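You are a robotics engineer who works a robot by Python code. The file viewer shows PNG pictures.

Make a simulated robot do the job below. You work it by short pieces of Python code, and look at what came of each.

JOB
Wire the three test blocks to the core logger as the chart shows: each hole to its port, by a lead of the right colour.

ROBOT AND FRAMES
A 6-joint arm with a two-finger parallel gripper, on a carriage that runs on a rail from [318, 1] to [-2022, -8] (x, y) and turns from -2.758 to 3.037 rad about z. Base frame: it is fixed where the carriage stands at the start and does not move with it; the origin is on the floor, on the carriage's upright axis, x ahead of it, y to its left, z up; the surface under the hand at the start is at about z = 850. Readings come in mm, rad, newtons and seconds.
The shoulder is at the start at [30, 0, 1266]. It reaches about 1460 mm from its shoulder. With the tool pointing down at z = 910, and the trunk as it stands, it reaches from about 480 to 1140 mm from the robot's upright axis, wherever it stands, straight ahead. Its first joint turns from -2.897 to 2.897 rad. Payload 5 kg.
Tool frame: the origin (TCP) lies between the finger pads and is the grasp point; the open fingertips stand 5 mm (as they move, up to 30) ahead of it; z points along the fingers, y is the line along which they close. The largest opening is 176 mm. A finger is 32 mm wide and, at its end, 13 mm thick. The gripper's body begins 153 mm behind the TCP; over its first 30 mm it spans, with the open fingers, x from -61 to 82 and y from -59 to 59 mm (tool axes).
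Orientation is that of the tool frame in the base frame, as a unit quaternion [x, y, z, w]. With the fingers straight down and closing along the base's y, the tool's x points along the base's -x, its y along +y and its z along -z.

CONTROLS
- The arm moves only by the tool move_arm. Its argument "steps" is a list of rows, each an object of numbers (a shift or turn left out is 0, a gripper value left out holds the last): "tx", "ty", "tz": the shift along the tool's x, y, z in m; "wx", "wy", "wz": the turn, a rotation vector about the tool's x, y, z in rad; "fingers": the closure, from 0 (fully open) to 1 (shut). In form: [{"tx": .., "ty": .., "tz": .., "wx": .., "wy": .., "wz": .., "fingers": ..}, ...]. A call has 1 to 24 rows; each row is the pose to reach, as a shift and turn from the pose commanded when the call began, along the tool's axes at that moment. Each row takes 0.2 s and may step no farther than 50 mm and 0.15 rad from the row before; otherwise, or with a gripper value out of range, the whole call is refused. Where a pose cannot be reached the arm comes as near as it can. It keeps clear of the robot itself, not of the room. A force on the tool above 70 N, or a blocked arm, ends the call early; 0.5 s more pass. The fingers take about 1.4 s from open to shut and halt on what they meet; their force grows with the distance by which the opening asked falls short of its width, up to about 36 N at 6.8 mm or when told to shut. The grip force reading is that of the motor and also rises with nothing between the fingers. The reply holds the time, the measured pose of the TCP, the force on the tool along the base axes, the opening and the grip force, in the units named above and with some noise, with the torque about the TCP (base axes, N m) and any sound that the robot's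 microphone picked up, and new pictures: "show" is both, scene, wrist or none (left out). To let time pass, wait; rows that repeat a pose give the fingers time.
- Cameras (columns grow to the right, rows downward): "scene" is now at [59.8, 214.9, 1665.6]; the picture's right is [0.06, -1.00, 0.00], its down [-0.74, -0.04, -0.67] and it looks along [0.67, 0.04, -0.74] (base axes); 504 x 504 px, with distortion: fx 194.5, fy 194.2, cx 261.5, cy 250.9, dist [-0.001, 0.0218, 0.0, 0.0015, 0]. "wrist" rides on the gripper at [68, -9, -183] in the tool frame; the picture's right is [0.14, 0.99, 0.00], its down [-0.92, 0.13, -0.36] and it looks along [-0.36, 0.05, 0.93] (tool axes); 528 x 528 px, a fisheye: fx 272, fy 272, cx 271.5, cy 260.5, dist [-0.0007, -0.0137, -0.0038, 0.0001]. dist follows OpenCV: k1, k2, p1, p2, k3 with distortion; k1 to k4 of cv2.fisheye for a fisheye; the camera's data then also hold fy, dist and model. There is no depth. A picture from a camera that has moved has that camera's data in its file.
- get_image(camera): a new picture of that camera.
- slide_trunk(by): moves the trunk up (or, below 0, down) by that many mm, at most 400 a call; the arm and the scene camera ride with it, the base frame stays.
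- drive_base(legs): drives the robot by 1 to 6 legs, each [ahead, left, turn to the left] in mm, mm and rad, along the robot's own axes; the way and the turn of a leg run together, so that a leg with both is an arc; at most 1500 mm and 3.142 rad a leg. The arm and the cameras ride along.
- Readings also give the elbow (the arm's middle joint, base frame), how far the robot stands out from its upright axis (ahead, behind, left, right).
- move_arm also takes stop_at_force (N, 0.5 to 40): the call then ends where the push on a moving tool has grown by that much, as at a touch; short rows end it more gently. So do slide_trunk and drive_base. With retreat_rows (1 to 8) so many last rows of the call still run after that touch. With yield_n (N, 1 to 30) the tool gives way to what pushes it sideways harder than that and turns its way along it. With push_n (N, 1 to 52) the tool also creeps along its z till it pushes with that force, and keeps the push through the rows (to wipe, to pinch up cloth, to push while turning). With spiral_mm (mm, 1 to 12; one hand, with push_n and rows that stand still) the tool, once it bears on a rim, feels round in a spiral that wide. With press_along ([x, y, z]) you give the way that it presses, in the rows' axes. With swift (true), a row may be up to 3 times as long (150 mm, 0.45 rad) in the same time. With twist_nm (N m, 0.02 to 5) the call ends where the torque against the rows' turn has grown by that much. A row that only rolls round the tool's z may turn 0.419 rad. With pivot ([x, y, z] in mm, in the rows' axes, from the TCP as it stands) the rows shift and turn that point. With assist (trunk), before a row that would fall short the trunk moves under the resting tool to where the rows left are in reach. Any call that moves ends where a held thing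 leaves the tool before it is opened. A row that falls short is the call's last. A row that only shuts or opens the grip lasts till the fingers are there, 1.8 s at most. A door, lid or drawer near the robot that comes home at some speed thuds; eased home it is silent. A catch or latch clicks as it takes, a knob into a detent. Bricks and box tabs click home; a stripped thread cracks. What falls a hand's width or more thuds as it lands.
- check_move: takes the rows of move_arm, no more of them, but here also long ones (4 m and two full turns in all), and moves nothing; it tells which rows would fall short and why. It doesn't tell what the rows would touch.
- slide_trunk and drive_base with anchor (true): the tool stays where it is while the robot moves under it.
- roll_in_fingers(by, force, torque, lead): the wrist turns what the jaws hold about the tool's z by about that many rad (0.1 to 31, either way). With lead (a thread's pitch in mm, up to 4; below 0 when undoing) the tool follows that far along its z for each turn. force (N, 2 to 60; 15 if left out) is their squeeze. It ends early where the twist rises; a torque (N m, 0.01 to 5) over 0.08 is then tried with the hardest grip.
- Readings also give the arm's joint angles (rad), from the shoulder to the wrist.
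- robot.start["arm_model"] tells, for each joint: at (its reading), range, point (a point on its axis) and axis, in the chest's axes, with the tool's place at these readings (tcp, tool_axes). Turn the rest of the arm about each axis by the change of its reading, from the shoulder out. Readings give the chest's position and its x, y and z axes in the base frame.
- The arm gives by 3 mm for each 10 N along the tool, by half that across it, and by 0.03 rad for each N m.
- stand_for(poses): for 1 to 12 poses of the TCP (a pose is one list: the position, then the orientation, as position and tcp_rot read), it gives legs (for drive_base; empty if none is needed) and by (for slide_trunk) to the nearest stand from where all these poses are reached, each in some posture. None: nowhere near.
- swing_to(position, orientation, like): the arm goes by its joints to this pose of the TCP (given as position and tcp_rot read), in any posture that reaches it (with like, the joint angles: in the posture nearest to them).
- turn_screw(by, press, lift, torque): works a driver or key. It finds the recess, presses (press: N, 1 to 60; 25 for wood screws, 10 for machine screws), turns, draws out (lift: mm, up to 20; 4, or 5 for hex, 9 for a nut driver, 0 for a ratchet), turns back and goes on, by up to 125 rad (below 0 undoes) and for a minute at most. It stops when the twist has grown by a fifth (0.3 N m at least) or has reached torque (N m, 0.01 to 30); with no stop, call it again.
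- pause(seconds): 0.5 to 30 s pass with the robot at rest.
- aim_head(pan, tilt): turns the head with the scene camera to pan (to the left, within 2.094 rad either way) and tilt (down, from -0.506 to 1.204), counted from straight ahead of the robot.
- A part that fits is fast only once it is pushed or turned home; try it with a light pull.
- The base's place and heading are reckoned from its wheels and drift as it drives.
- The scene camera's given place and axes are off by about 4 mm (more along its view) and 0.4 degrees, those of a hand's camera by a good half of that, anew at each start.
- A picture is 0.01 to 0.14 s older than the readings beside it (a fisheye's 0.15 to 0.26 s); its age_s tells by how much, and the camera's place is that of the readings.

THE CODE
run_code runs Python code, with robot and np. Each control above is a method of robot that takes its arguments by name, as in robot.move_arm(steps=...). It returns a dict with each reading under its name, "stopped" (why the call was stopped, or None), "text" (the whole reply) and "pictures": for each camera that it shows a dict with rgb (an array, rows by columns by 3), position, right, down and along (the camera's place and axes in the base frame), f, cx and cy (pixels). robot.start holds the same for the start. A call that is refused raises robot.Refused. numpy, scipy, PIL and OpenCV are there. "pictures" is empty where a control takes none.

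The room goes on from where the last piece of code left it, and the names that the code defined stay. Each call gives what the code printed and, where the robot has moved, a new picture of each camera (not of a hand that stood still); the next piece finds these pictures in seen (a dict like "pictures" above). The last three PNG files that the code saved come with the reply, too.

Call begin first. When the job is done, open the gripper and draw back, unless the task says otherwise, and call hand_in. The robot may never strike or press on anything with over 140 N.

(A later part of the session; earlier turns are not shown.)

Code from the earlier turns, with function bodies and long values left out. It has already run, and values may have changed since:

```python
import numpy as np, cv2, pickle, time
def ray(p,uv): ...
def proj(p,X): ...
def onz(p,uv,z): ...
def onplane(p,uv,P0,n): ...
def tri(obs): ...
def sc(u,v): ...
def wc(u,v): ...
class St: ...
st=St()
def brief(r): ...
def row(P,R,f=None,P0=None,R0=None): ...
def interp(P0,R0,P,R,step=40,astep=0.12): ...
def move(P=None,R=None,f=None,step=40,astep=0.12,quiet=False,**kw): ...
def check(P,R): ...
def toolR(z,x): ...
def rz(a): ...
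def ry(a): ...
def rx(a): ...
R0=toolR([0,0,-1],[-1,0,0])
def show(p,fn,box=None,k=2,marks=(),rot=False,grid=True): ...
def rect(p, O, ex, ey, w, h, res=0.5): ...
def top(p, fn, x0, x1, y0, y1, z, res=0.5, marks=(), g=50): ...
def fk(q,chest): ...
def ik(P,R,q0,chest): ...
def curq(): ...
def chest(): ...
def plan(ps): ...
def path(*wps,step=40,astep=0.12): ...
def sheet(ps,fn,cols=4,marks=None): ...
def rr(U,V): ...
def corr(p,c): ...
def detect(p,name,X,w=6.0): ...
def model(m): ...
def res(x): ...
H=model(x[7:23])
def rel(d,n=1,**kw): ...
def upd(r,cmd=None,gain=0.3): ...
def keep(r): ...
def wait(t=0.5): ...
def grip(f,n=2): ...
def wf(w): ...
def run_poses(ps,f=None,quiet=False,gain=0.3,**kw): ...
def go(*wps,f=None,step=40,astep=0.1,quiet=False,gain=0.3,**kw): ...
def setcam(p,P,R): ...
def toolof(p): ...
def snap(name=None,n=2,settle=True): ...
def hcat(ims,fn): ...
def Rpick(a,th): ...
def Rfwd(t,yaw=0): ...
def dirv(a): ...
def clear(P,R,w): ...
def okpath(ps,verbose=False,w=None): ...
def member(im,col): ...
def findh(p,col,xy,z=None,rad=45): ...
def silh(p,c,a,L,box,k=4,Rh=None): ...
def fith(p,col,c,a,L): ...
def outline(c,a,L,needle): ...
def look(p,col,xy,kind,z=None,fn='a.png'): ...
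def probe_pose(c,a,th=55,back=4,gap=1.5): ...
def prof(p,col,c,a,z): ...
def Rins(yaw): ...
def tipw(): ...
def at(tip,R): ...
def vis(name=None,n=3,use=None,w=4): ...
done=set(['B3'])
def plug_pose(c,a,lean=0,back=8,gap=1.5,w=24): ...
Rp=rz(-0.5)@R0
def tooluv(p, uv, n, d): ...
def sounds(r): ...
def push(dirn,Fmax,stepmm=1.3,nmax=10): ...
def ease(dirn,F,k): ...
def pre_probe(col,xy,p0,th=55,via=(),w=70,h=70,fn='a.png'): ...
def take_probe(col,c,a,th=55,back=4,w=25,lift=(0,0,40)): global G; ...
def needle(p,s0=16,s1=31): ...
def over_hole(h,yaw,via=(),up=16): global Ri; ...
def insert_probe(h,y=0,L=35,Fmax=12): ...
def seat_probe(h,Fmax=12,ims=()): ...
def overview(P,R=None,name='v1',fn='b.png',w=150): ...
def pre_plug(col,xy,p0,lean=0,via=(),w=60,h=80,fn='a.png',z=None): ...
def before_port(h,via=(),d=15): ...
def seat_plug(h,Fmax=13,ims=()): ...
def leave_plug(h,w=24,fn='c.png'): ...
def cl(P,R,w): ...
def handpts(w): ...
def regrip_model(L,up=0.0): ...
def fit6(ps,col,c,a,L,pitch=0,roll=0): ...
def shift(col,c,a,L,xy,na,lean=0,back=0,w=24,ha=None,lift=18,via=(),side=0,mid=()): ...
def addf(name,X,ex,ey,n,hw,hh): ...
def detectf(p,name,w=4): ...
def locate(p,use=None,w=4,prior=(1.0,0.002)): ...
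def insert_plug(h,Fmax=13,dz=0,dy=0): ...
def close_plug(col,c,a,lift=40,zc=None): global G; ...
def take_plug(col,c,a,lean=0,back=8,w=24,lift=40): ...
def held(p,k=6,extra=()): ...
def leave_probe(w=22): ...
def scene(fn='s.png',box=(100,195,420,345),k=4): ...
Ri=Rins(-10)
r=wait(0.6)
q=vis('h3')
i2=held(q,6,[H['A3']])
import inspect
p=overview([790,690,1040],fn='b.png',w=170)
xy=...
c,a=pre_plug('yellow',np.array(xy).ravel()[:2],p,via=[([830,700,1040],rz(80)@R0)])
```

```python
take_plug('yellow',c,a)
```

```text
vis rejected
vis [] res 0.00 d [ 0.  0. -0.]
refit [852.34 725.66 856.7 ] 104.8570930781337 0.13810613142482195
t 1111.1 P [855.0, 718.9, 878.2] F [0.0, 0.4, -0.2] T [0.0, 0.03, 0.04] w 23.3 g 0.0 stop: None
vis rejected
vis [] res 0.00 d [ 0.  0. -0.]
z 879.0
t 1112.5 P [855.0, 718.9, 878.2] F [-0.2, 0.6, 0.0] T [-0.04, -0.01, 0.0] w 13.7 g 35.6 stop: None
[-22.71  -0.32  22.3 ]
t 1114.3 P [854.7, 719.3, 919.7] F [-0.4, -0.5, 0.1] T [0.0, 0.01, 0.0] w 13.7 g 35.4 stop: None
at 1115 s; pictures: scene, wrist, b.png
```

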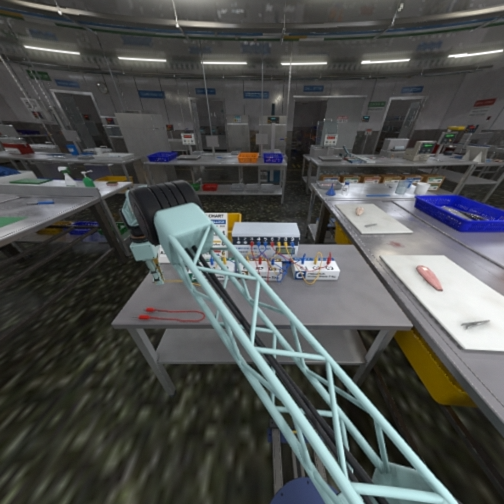

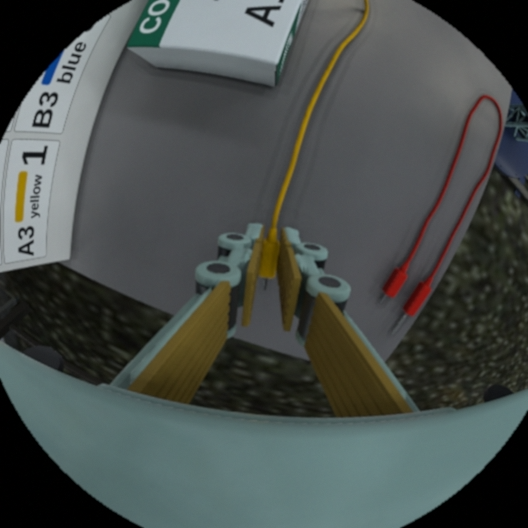

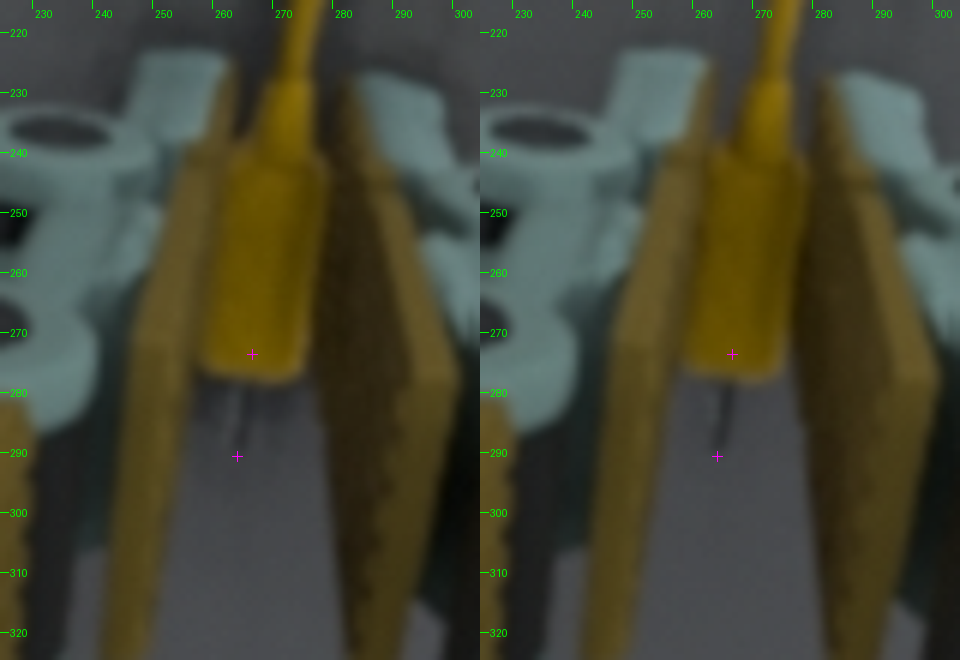

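```python
go(at([850,700,960],rz(100)@R0),at([850,520,1030],rz(60)@R0),at([880,380,1040],rz(20)@R0),step=20)
p=snap('t1',2); show(p,'a.png',rot=True)
```

```text
t 1119.6 P [846.1, 363.8, 1058.9] F [-0.1, -1.0, -1.2] T [0.0, -0.02, -0.01] w 13.7 g 35.5 stop: None
at 1120 s; pictures: scene, wrist, a.png
```

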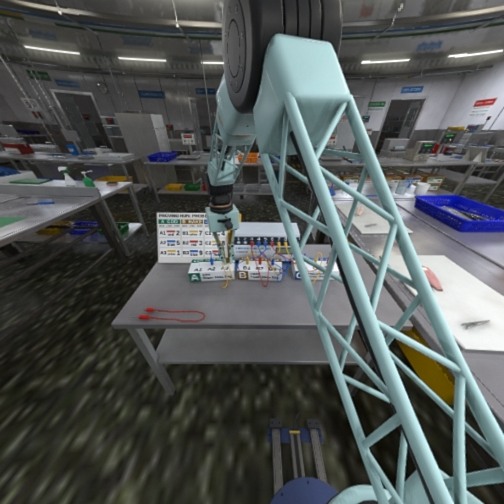

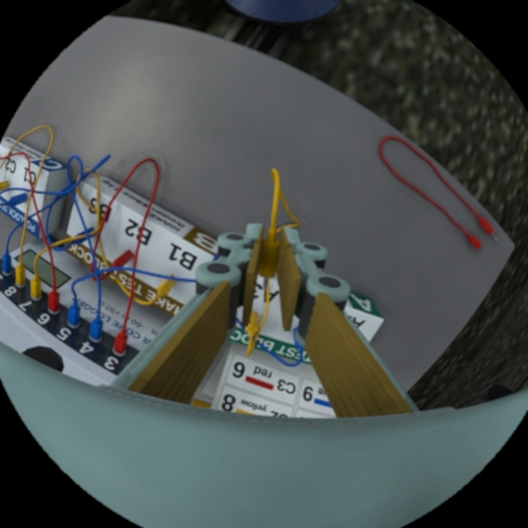

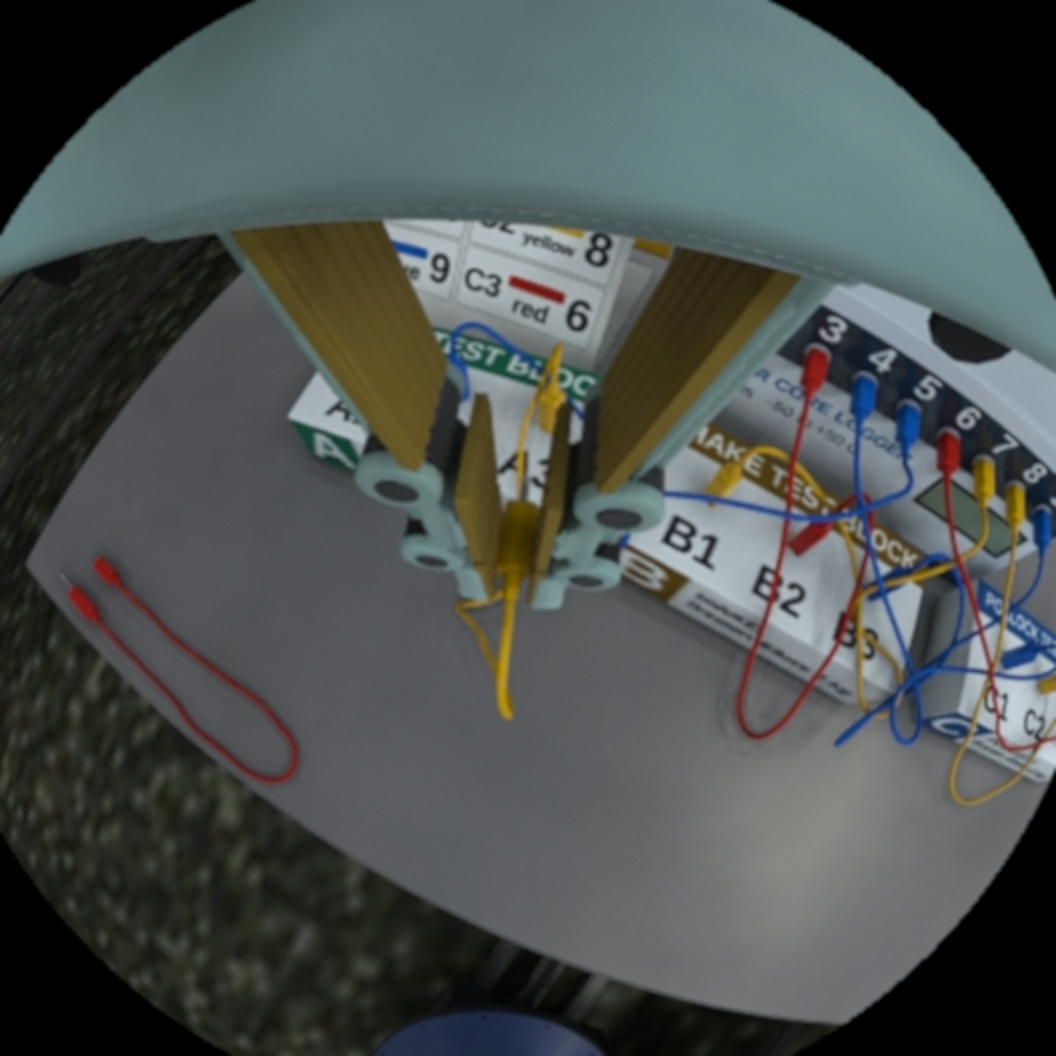

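```python
print([k for k in H])
go(at([1054,H['p1'][1],1030],Rp),step=8,astep=0.05,stop_at_force=4)
go(at(H['p1']+[-15,0,0],Rp),step=5,stop_at_force=4)
before_port('p1')
```

```text
['A1', 'A2', 'A3', 'B1', 'B2', 'B3', 'C1', 'C2', 'C3', 'p1', 'p2', 'p3', 'p4', 'p5', 'p6', 'p7', 'p8', 'p9']
t 1127.5 P [1014.6, 336.6, 1051.6] F [-0.3, 0.6, -0.9] T [0.03, 0.01, 0.02] w 13.7 g 36.0 stop: None
t 1129.3 P [1019.4, 336.8, 1021.6] F [0.9, 0.3, -1.1] T [-0.02, -0.01, -0.01] w 13.7 g 35.4 stop: None
t 1129.8 P [1021.1, 337.5, 1020.8] F [0.1, 0.3, 0.5] T [0.0, 0.04, 0.01] w 13.7 g 35.2 stop: None
vis ['A1', 'LA10', 'LA21', 'LA30', 'LA31', 'LB20', 'LB21', 'D1', 'D4', 'D5', 'D6'] res 0.12 d [ 0.13 -0.26 -0.45]
tip-port [-14.41  -0.27  -0.8 ]
at 1130 s; pictures: scene, wrist, a.png
```

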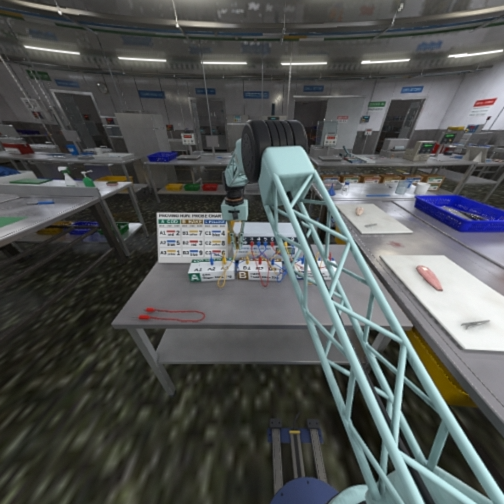

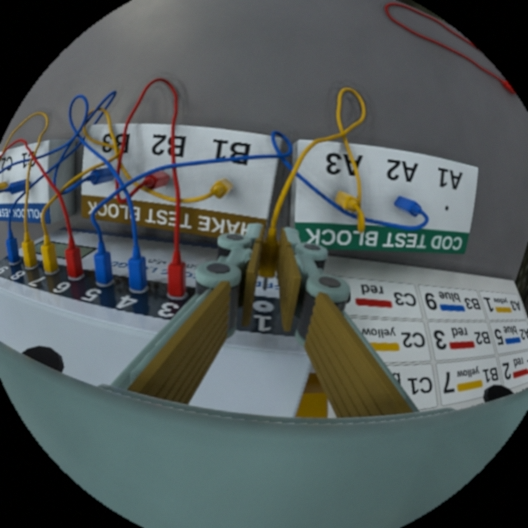

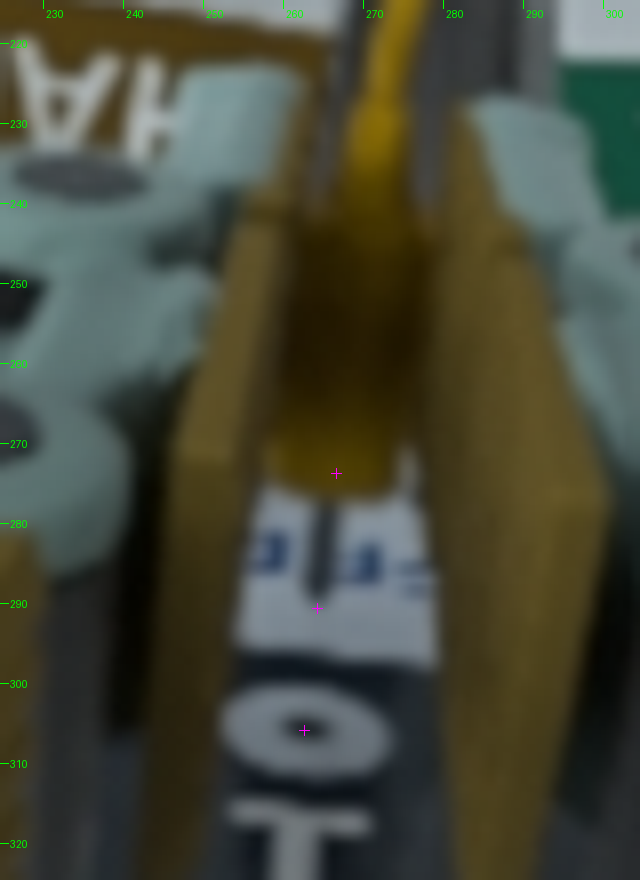

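```python
insert_plug('p1',dz=0.4)
```

```text
vis ['A1', 'LA10', 'LA21', 'LA31', 'LB21', 'D1', 'D3', 'D4', 'D5', 'D6'] res 0.11 d [-1.07 -0.19 -1.39]
tip-port [-6.05 -0.3  -0.96]
STOP/SHORT err 4.2 0.008
t 1134.0 P [1037.2, 337.8, 1022.4] F [-1.8, -0.9, -1.9] T [-0.02, 0.11, -0.02] w 13.7 g 36.0 stop: stopped in row 8: the force on the tool changed by as much as was asked; the commanded pose now lies on the row's line, as far along as the tool got
vis ['A1', 'LA10', 'LA21', 'LA31', 'LB10', 'LB21', 'D3', 'D4', 'D5'] res 0.10 d [ 0.14  0.06 -0.37]
tip-port [2.98 0.54 0.41] [-1.2 -0.5 -2. ]
vis ['A1', 'LA10', 'LA21', 'LB10', 'LB21', 'D3', 'D4'] res 0.09 d [-0.31 -0.16  0.41]
tip-port [6.65 0.37 0.16] [-0.2  1.2 -0.5]
[]
  push 1.3 [-6.6  0.1  1.2] [1045.2, 337.6, 1022.4] []
  push 2.6 [-7.3  1.4 -2. ] [1048.5, 337.9, 1021.9] ['heard: snap']
  push 3.9 [-6.6  1.2 -1.2] [1049.3, 337.8, 1021.5] []
  push 5.2 [-12.3  -0.1  -2.3] [1049.4, 337.8, 1021.6] []
  push 6.5 [-15.8  -0.3  -2. ] [1049.4, 337.8, 1021.7] []
seated tip-port [14.36  0.42  0.23] 7 by reading [15.06  0.45  0.11]
  eased [-5.4, 0.6, -1.4] []
at 1147 s; pictures: scene, wrist, a.png
```

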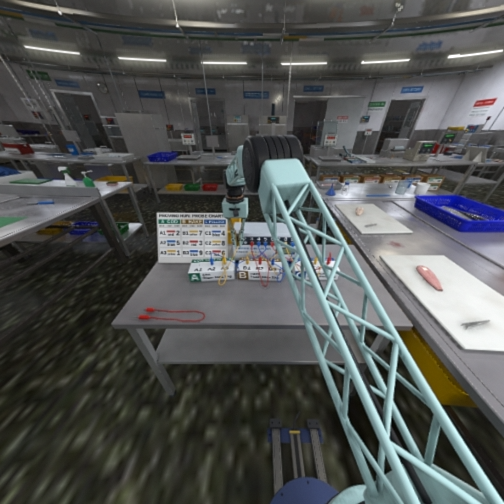

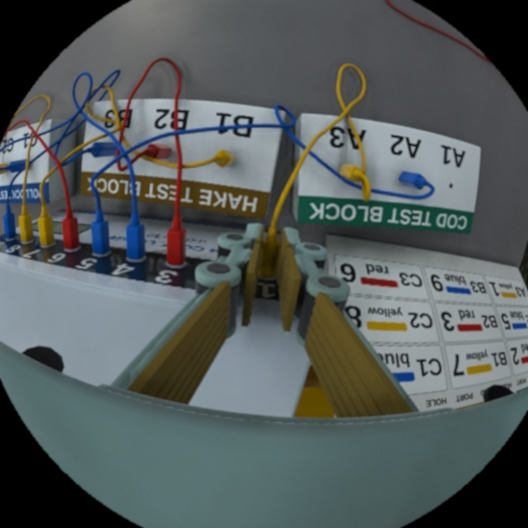

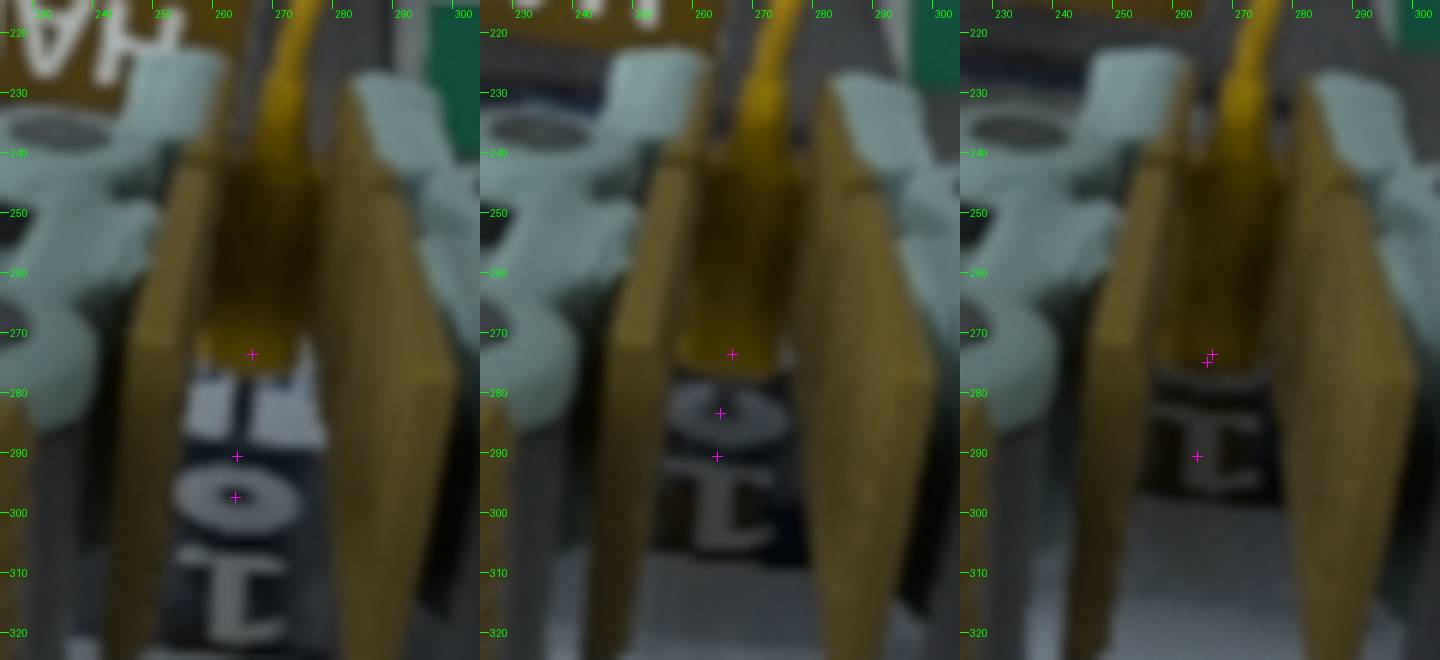

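```python
leave_plug('p1',w=22)
go(([920,330,1120],R0))
go(([780,600,1090],R0))
p=overview([700,690,1020],fn='b.png',w=120)
```

```text
vis ['A1', 'LA21', 'LB10', 'LB21'] res 0.06 d [ 1.35 -0.13  0.51]
t 1153.5 P [919.9, 329.7, 1120.6] F [0.8, 0.5, 1.4] T [0.01, 0.0, 0.0] w 21.7 g 0.0 stop: None
t 1156.2 P [779.6, 599.3, 1090.9] F [0.4, 0.8, 0.7] T [0.01, -0.01, 0.0] w 21.7 g 0.1 stop: None
at 1159 s; pictures: scene, wrist, c.png, b.png
```

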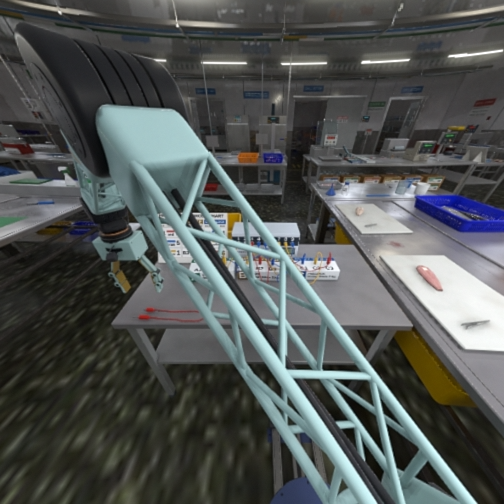

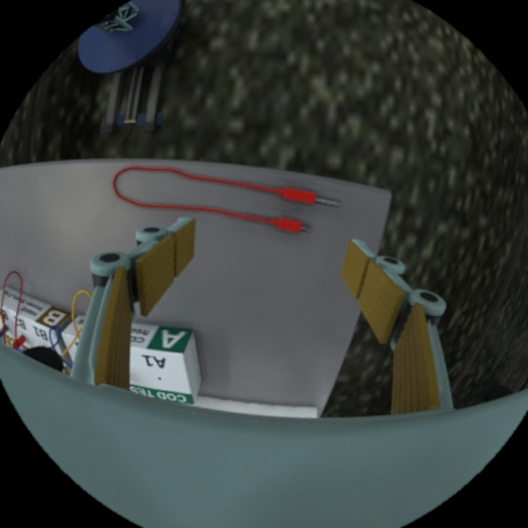

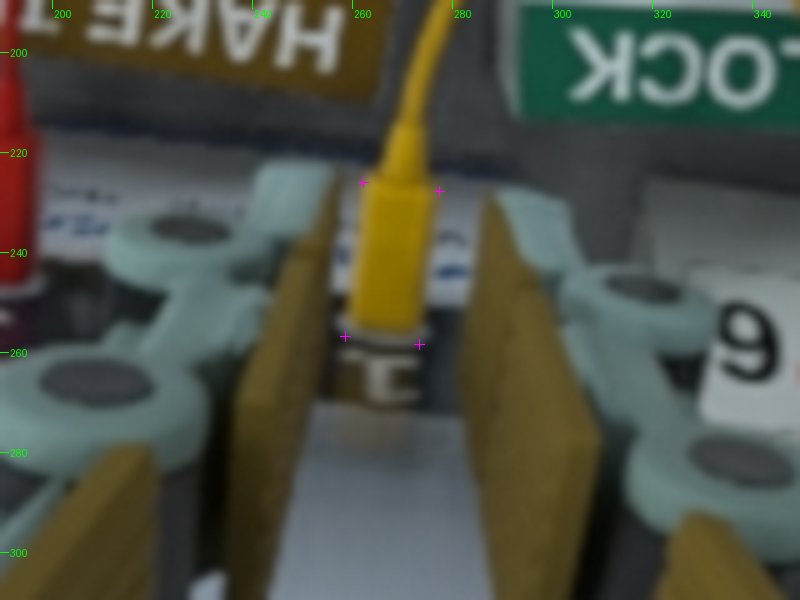

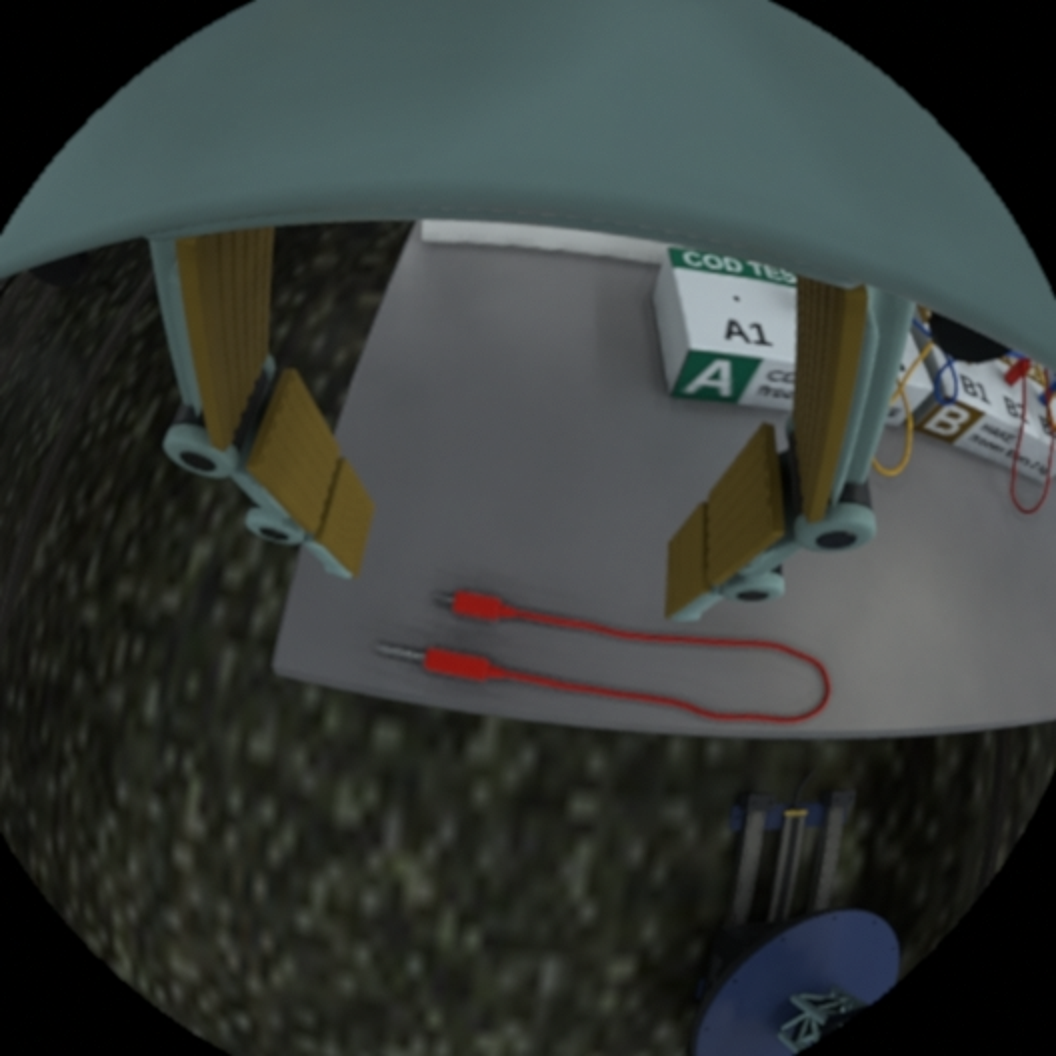

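```python
xy=onz(p,rr(456,665),856.7); print(xy, onz(p,rr(478,605),856.7))
c,a=pre_probe('red',np.array(xy).ravel()[:2],p,via=[([690,700,1040],rz(-60)@R0)],w=60)
print(c,a)
```

```text
[672.4  722.28 856.7 ] [713.29 714.39 856.7 ]
handle [673.11 721.11 856.7 ] 87.4 len 44.2 -> fit [672.93 721.18 856.7 ] 87.4 err 0.108
clear {'table': 1.8}
t 1165.5 P [672.6, 703.2, 952.8] F [0.3, -0.4, -0.4] T [0.1, -0.03, -0.05] w 60.2 g 0.0 stop: None
handle [672.82 721.55 856.7 ] 87.4 len 46.4 -> fit [672.62 720.67 856.7 ] 87.5 err 0.128
[672.62 720.67 856.7 ] 87.49462505442342
at 1166 s; pictures: scene, wrist, a.png
```

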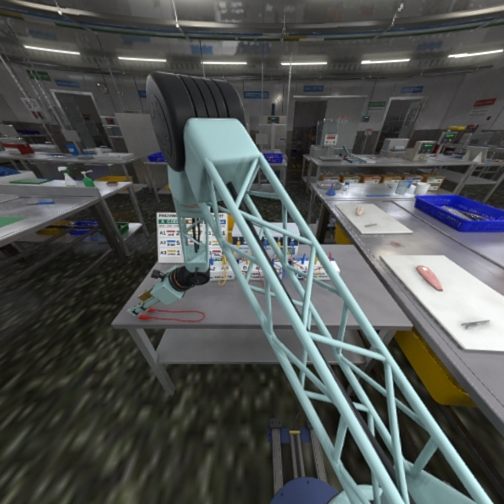

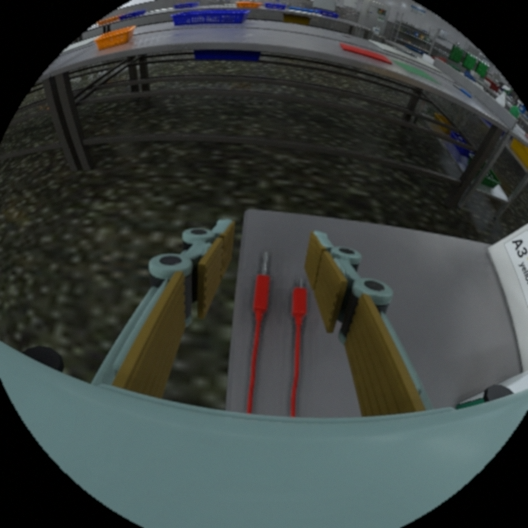

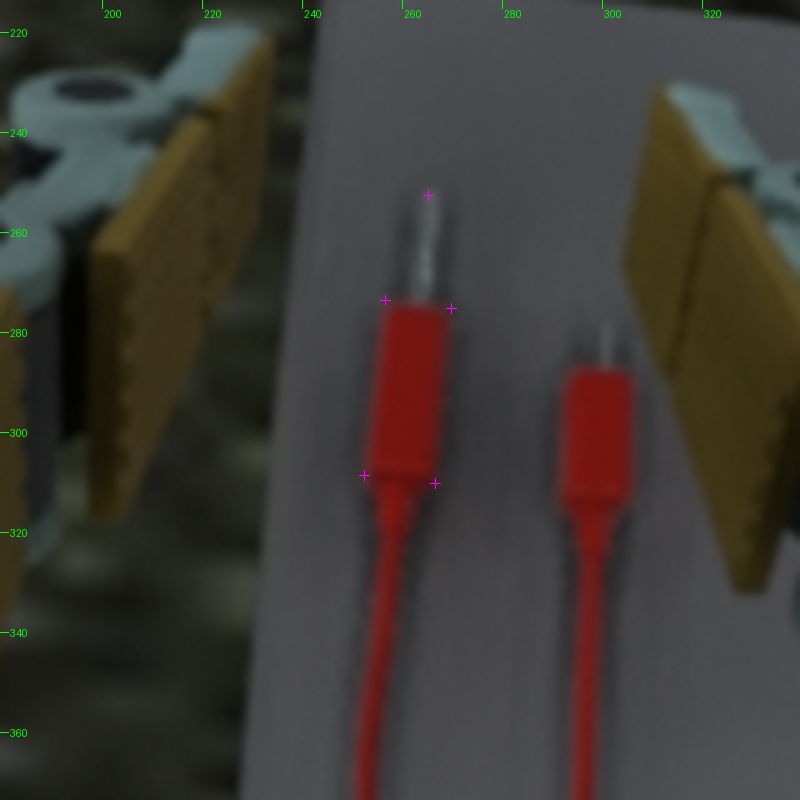

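```python
take_probe('red',c,a,lift=(10,0,50))
```

```text
refit [673.34 720.93 856.7 ] 87.4341280278541 0.16430141155907244
t 1170.3 P [670.7, 703.1, 880.4] F [-0.1, 0.7, 0.0] T [-0.02, 0.0, 0.03] w 25.0 g 0.1 stop: None
t 1171.5 P [670.7, 702.9, 880.6] F [0.6, 0.5, 0.3] T [-0.05, 0.0, 0.04] w 14.1 g 35.0 stop: None
{'kind': 'probe', 'col': 'red', 'ax': array([0.57, 0.  , 0.82]), 'front': array([ 2.11,  0.  , 44.42]), 'tip': array([22.18,  0.  , 73.09])}
t 1173.7 P [682.4, 703.4, 931.4] F [0.1, 0.3, -1.0] T [-0.01, -0.01, 0.01] w 14.1 g 35.2 stop: None
at 1174 s; pictures: scene, wrist, a.png
```

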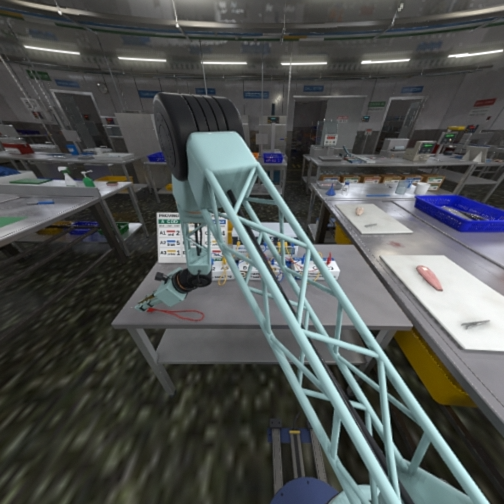

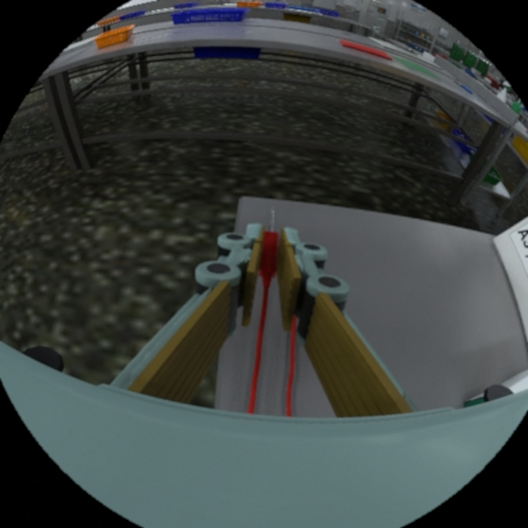

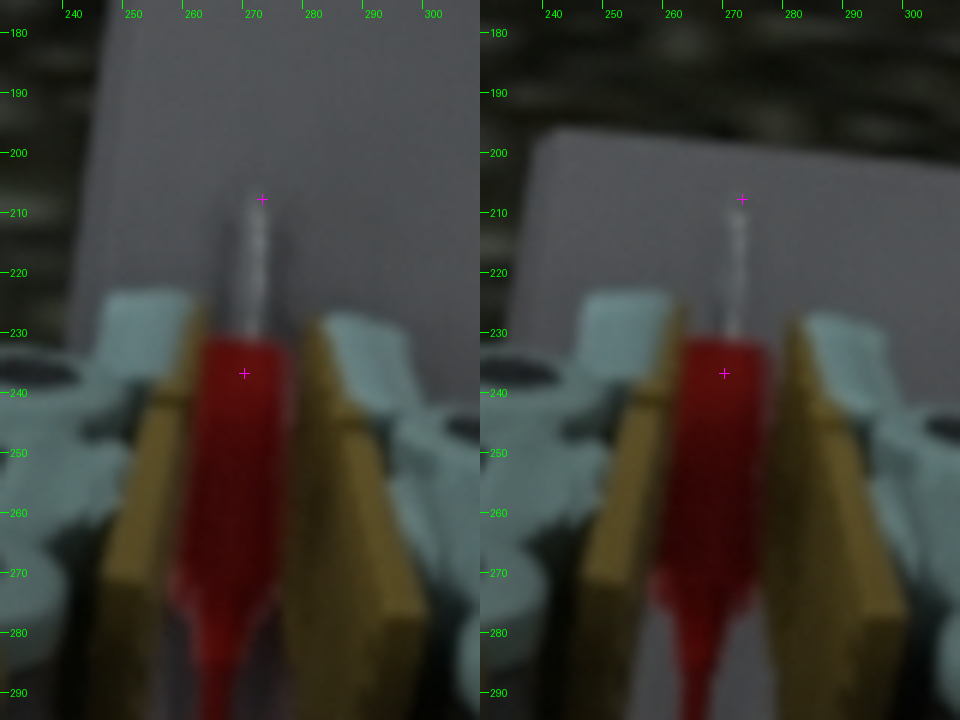

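```python
yaw=-15
y,L=over_hole('A1',yaw,via=[at([720,690,960],Rpick(90,30)),at([810,590,965],rz(-60)@R0),at([920,555,950],Rins(yaw))],up=13)
print(y,L)
```

```text
t 1181.4 P [943.5, 555.1, 1001.0] F [-0.8, 0.4, 0.4] T [0.04, 0.0, 0.0] w 14.1 g 35.3 stop: None
vis ['A1', 'LA10', 'LA21', 'LB10', 'D1'] res 0.04 d [-0.55 -0.34  1.63]
needle y 0.14 len 37.6 [-4.15  1.35  2.69  4.19  0.76  0.06  0.16  0.18  0.14  0.1 ] [16. 25. 19. 11.  8. 32. 41. 40. 39. 38.]
0.1436734165449886 37.6
at 1182 s; pictures: scene, wrist, a.png
```

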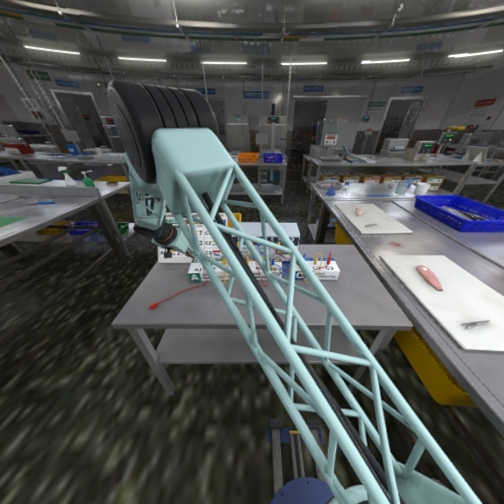

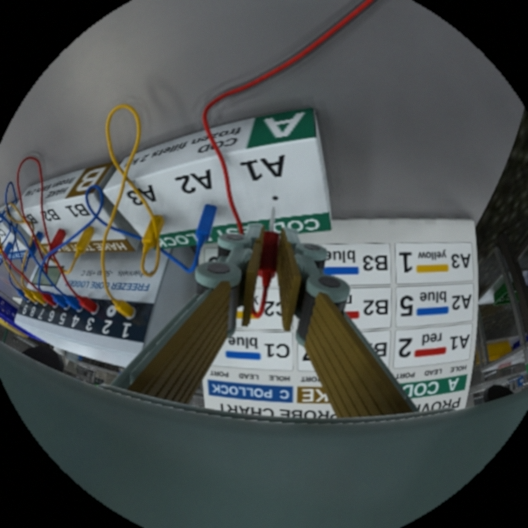

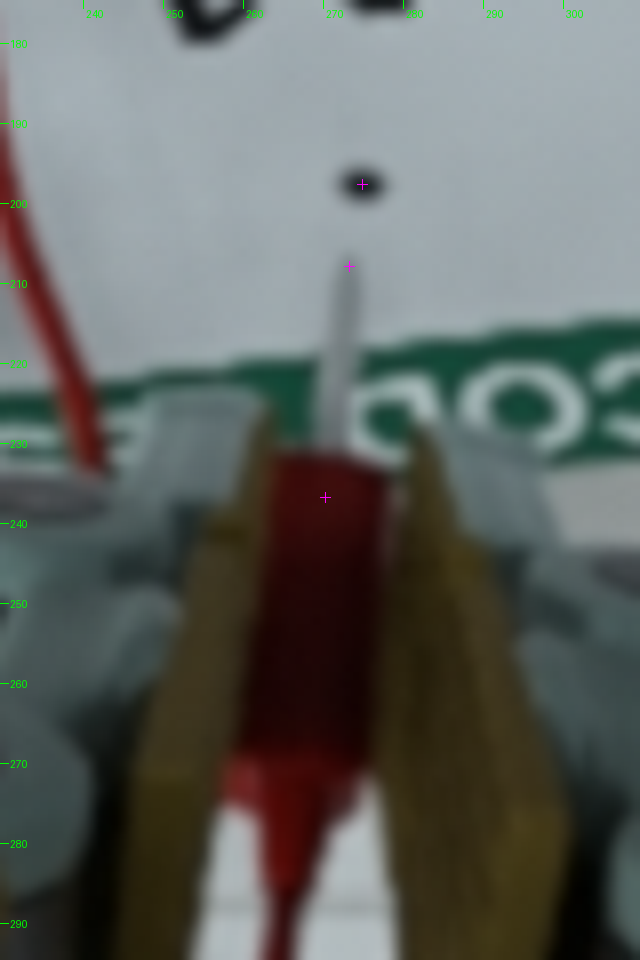

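```python
regrip_model(37.0,0.3)
insert_probe('A1',y,34.7)
```

```text
vis ['LA10', 'LA21', 'D1'] res 0.08 d [ 0.68  0.19 -1.53]
tip-hole [0.51 0.3  5.41]
vis ['LA10', 'LA21', 'LB11', 'D1'] res 0.07 d [0.03 0.1  0.13]
tip-hole [-0.01  0.26 -7.9 ] [3.1, -1.2, -0.6]
  push 1.3 [ 2.  -0.9  6.2] [944.7, 554.9, 956.6] []
  push 2.6 [ 0.7 -0.4  5.4] [944.5, 555.1, 954.5] ['heard: snap']
  push 3.9 [ 0.6 -2.4  5.2] [944.0, 555.9, 953.7] []
  push 5.2 [ 0.2 -0.7  8.1] [944.1, 556.0, 953.8] []
  push 6.5 [ 0.2 -0.3 10.6] [944.0, 556.0, 953.7] []
  push 7.8 [ 0.7 -1.6 12.8] [944.0, 556.0, 953.7] []
seated tip-hole [ -0.47   0.19 -34.73] 3
  eased [1.7, -1.1, 7.9] []
at 1198 s; pictures: scene, wrist, a.png
```

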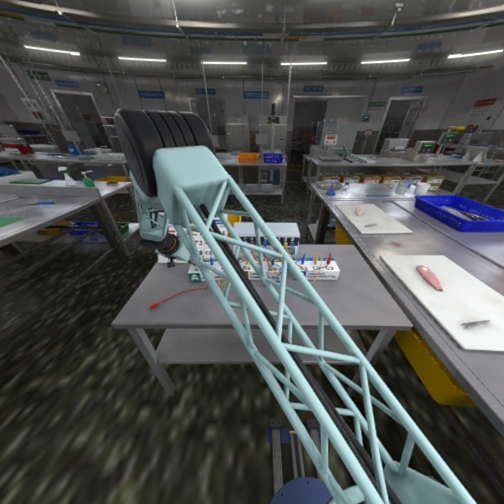

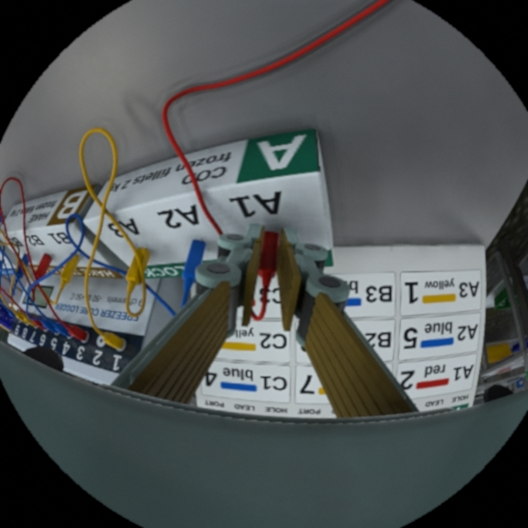

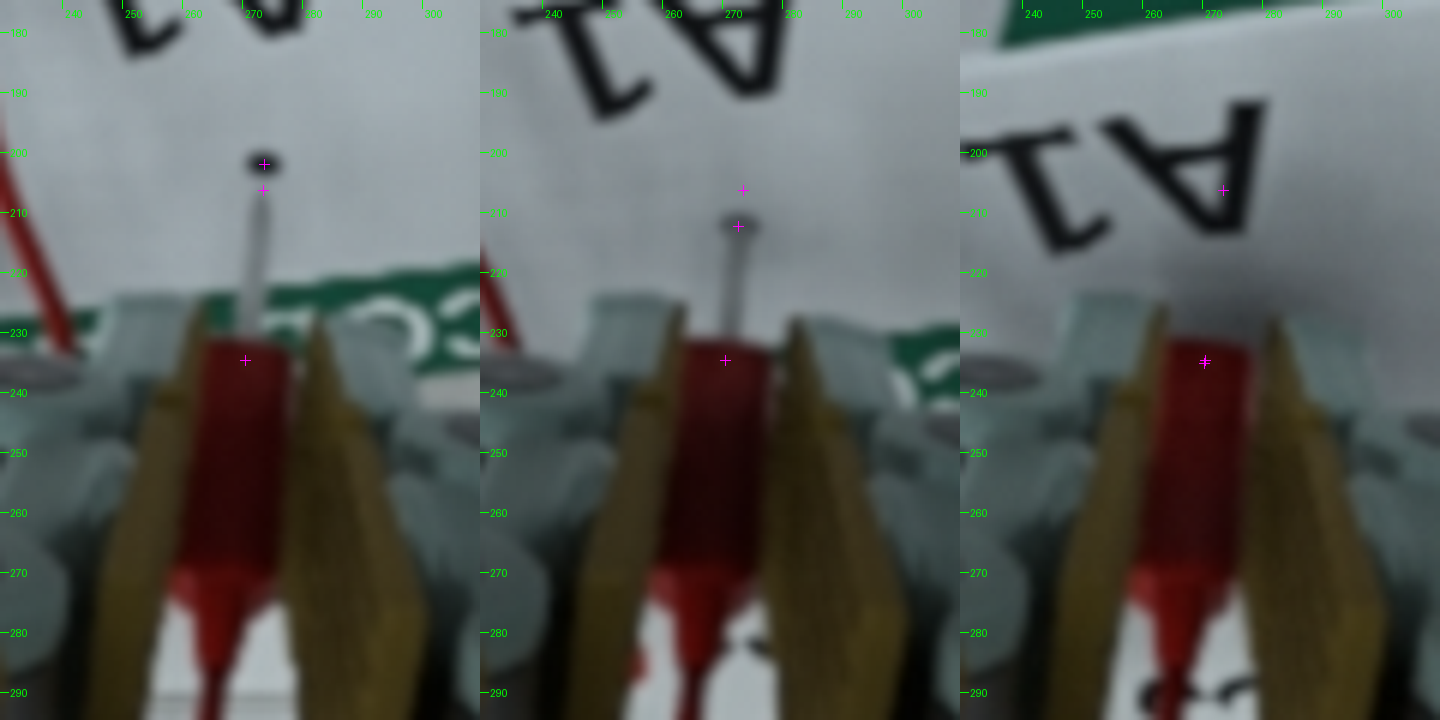

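```python
leave_probe()
go((st.cP+[-30,0,60],None))
p=overview([770,690,1040],fn='b.png',w=150)
```

```text
t 1203.3 P [905.5, 564.9, 1007.0] F [0.7, 0.4, -0.1] T [-0.01, -0.03, -0.02] w 21.7 g 0.1 stop: None
t 1204.7 P [875.7, 566.5, 1067.5] F [0.6, 0.2, -0.1] T [-0.03, 0.03, -0.02] w 21.7 g 0.0 stop: None
at 1209 s; pictures: scene, wrist, c.png, b.png
```

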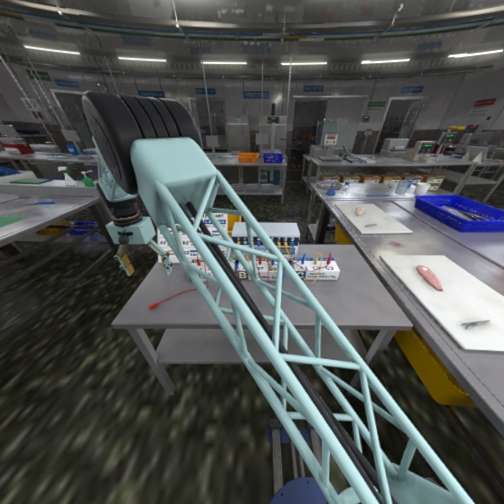

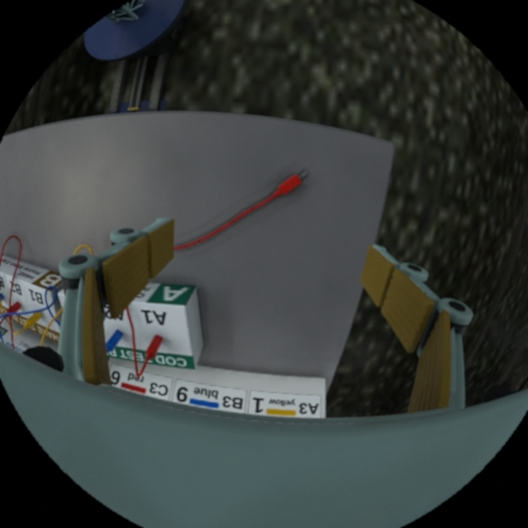

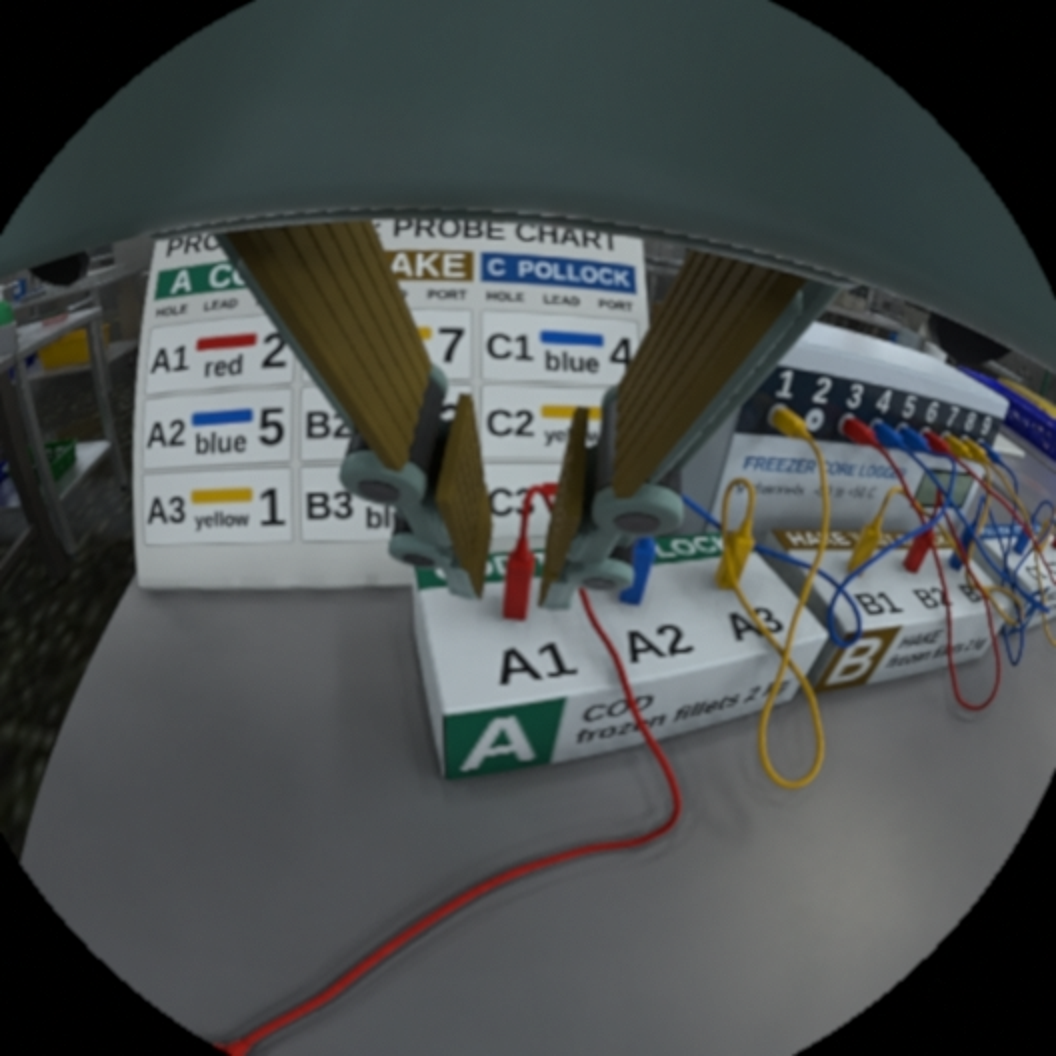

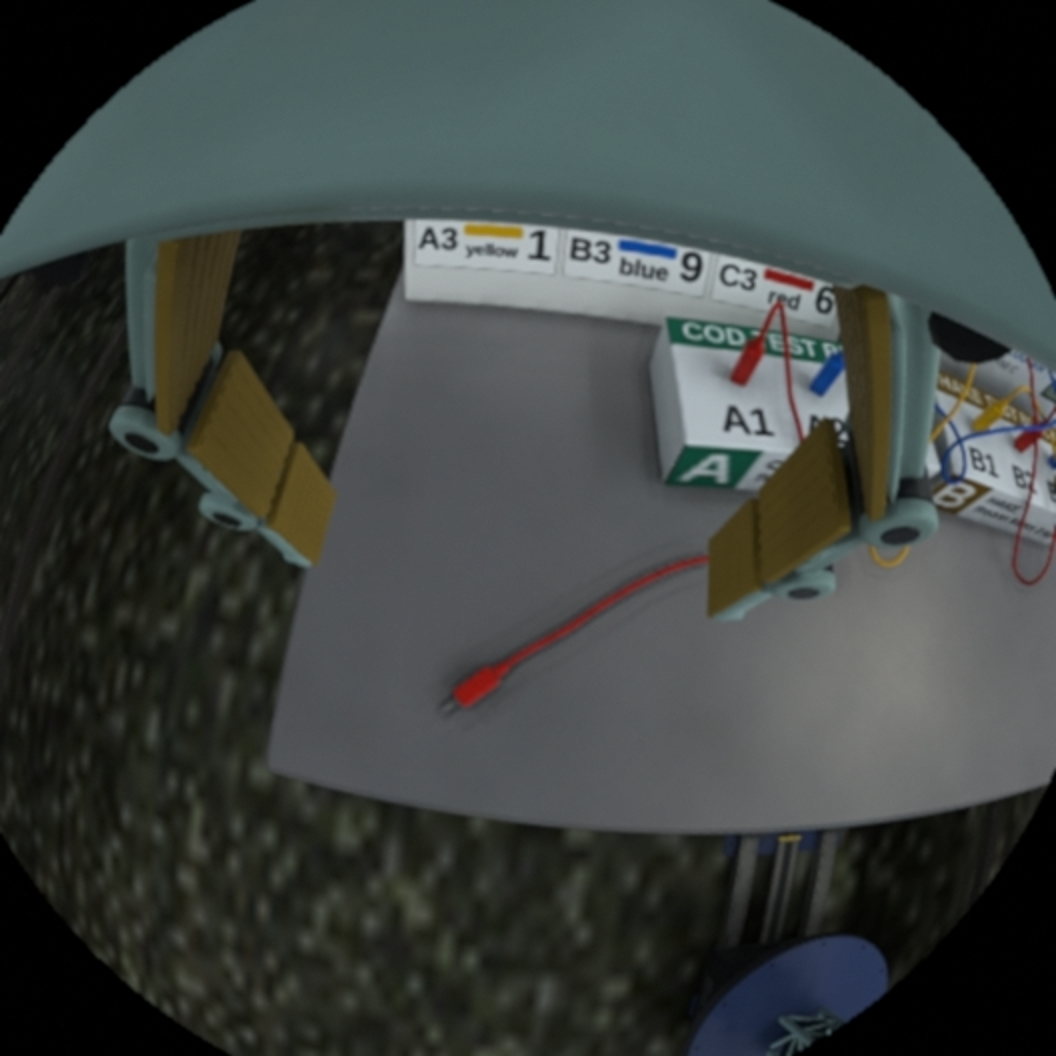

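```python
xy=onz(p,rr(478,687),856.7); print(xy)
c,a=pre_plug('red',np.array(xy).ravel()[:2],p,via=[([760,700,1040],rz(80)@R0)])
print(c,a)
```

```text
[733.3  708.39 856.7 ]
handle [734.49 708.98 856.7 ] 134.2 len 33.6 -> fit [734.   709.21 856.7 ] 134.2 err 0.118
clear {'table': 1.9}
t 1215.2 P [740.3, 702.2, 957.3] F [0.0, 0.0, 0.1] T [0.01, 0.0, 0.0] w 60.5 g 0.1 stop: None
handle [734.7  710.33 856.7 ] 134.8 len 34.3 -> fit [735.27 710.01 856.7 ] 134.4 err 0.131
[735.27 710.01 856.7 ] 134.37059775229937
at 1216 s; pictures: scene, wrist, a.png
```

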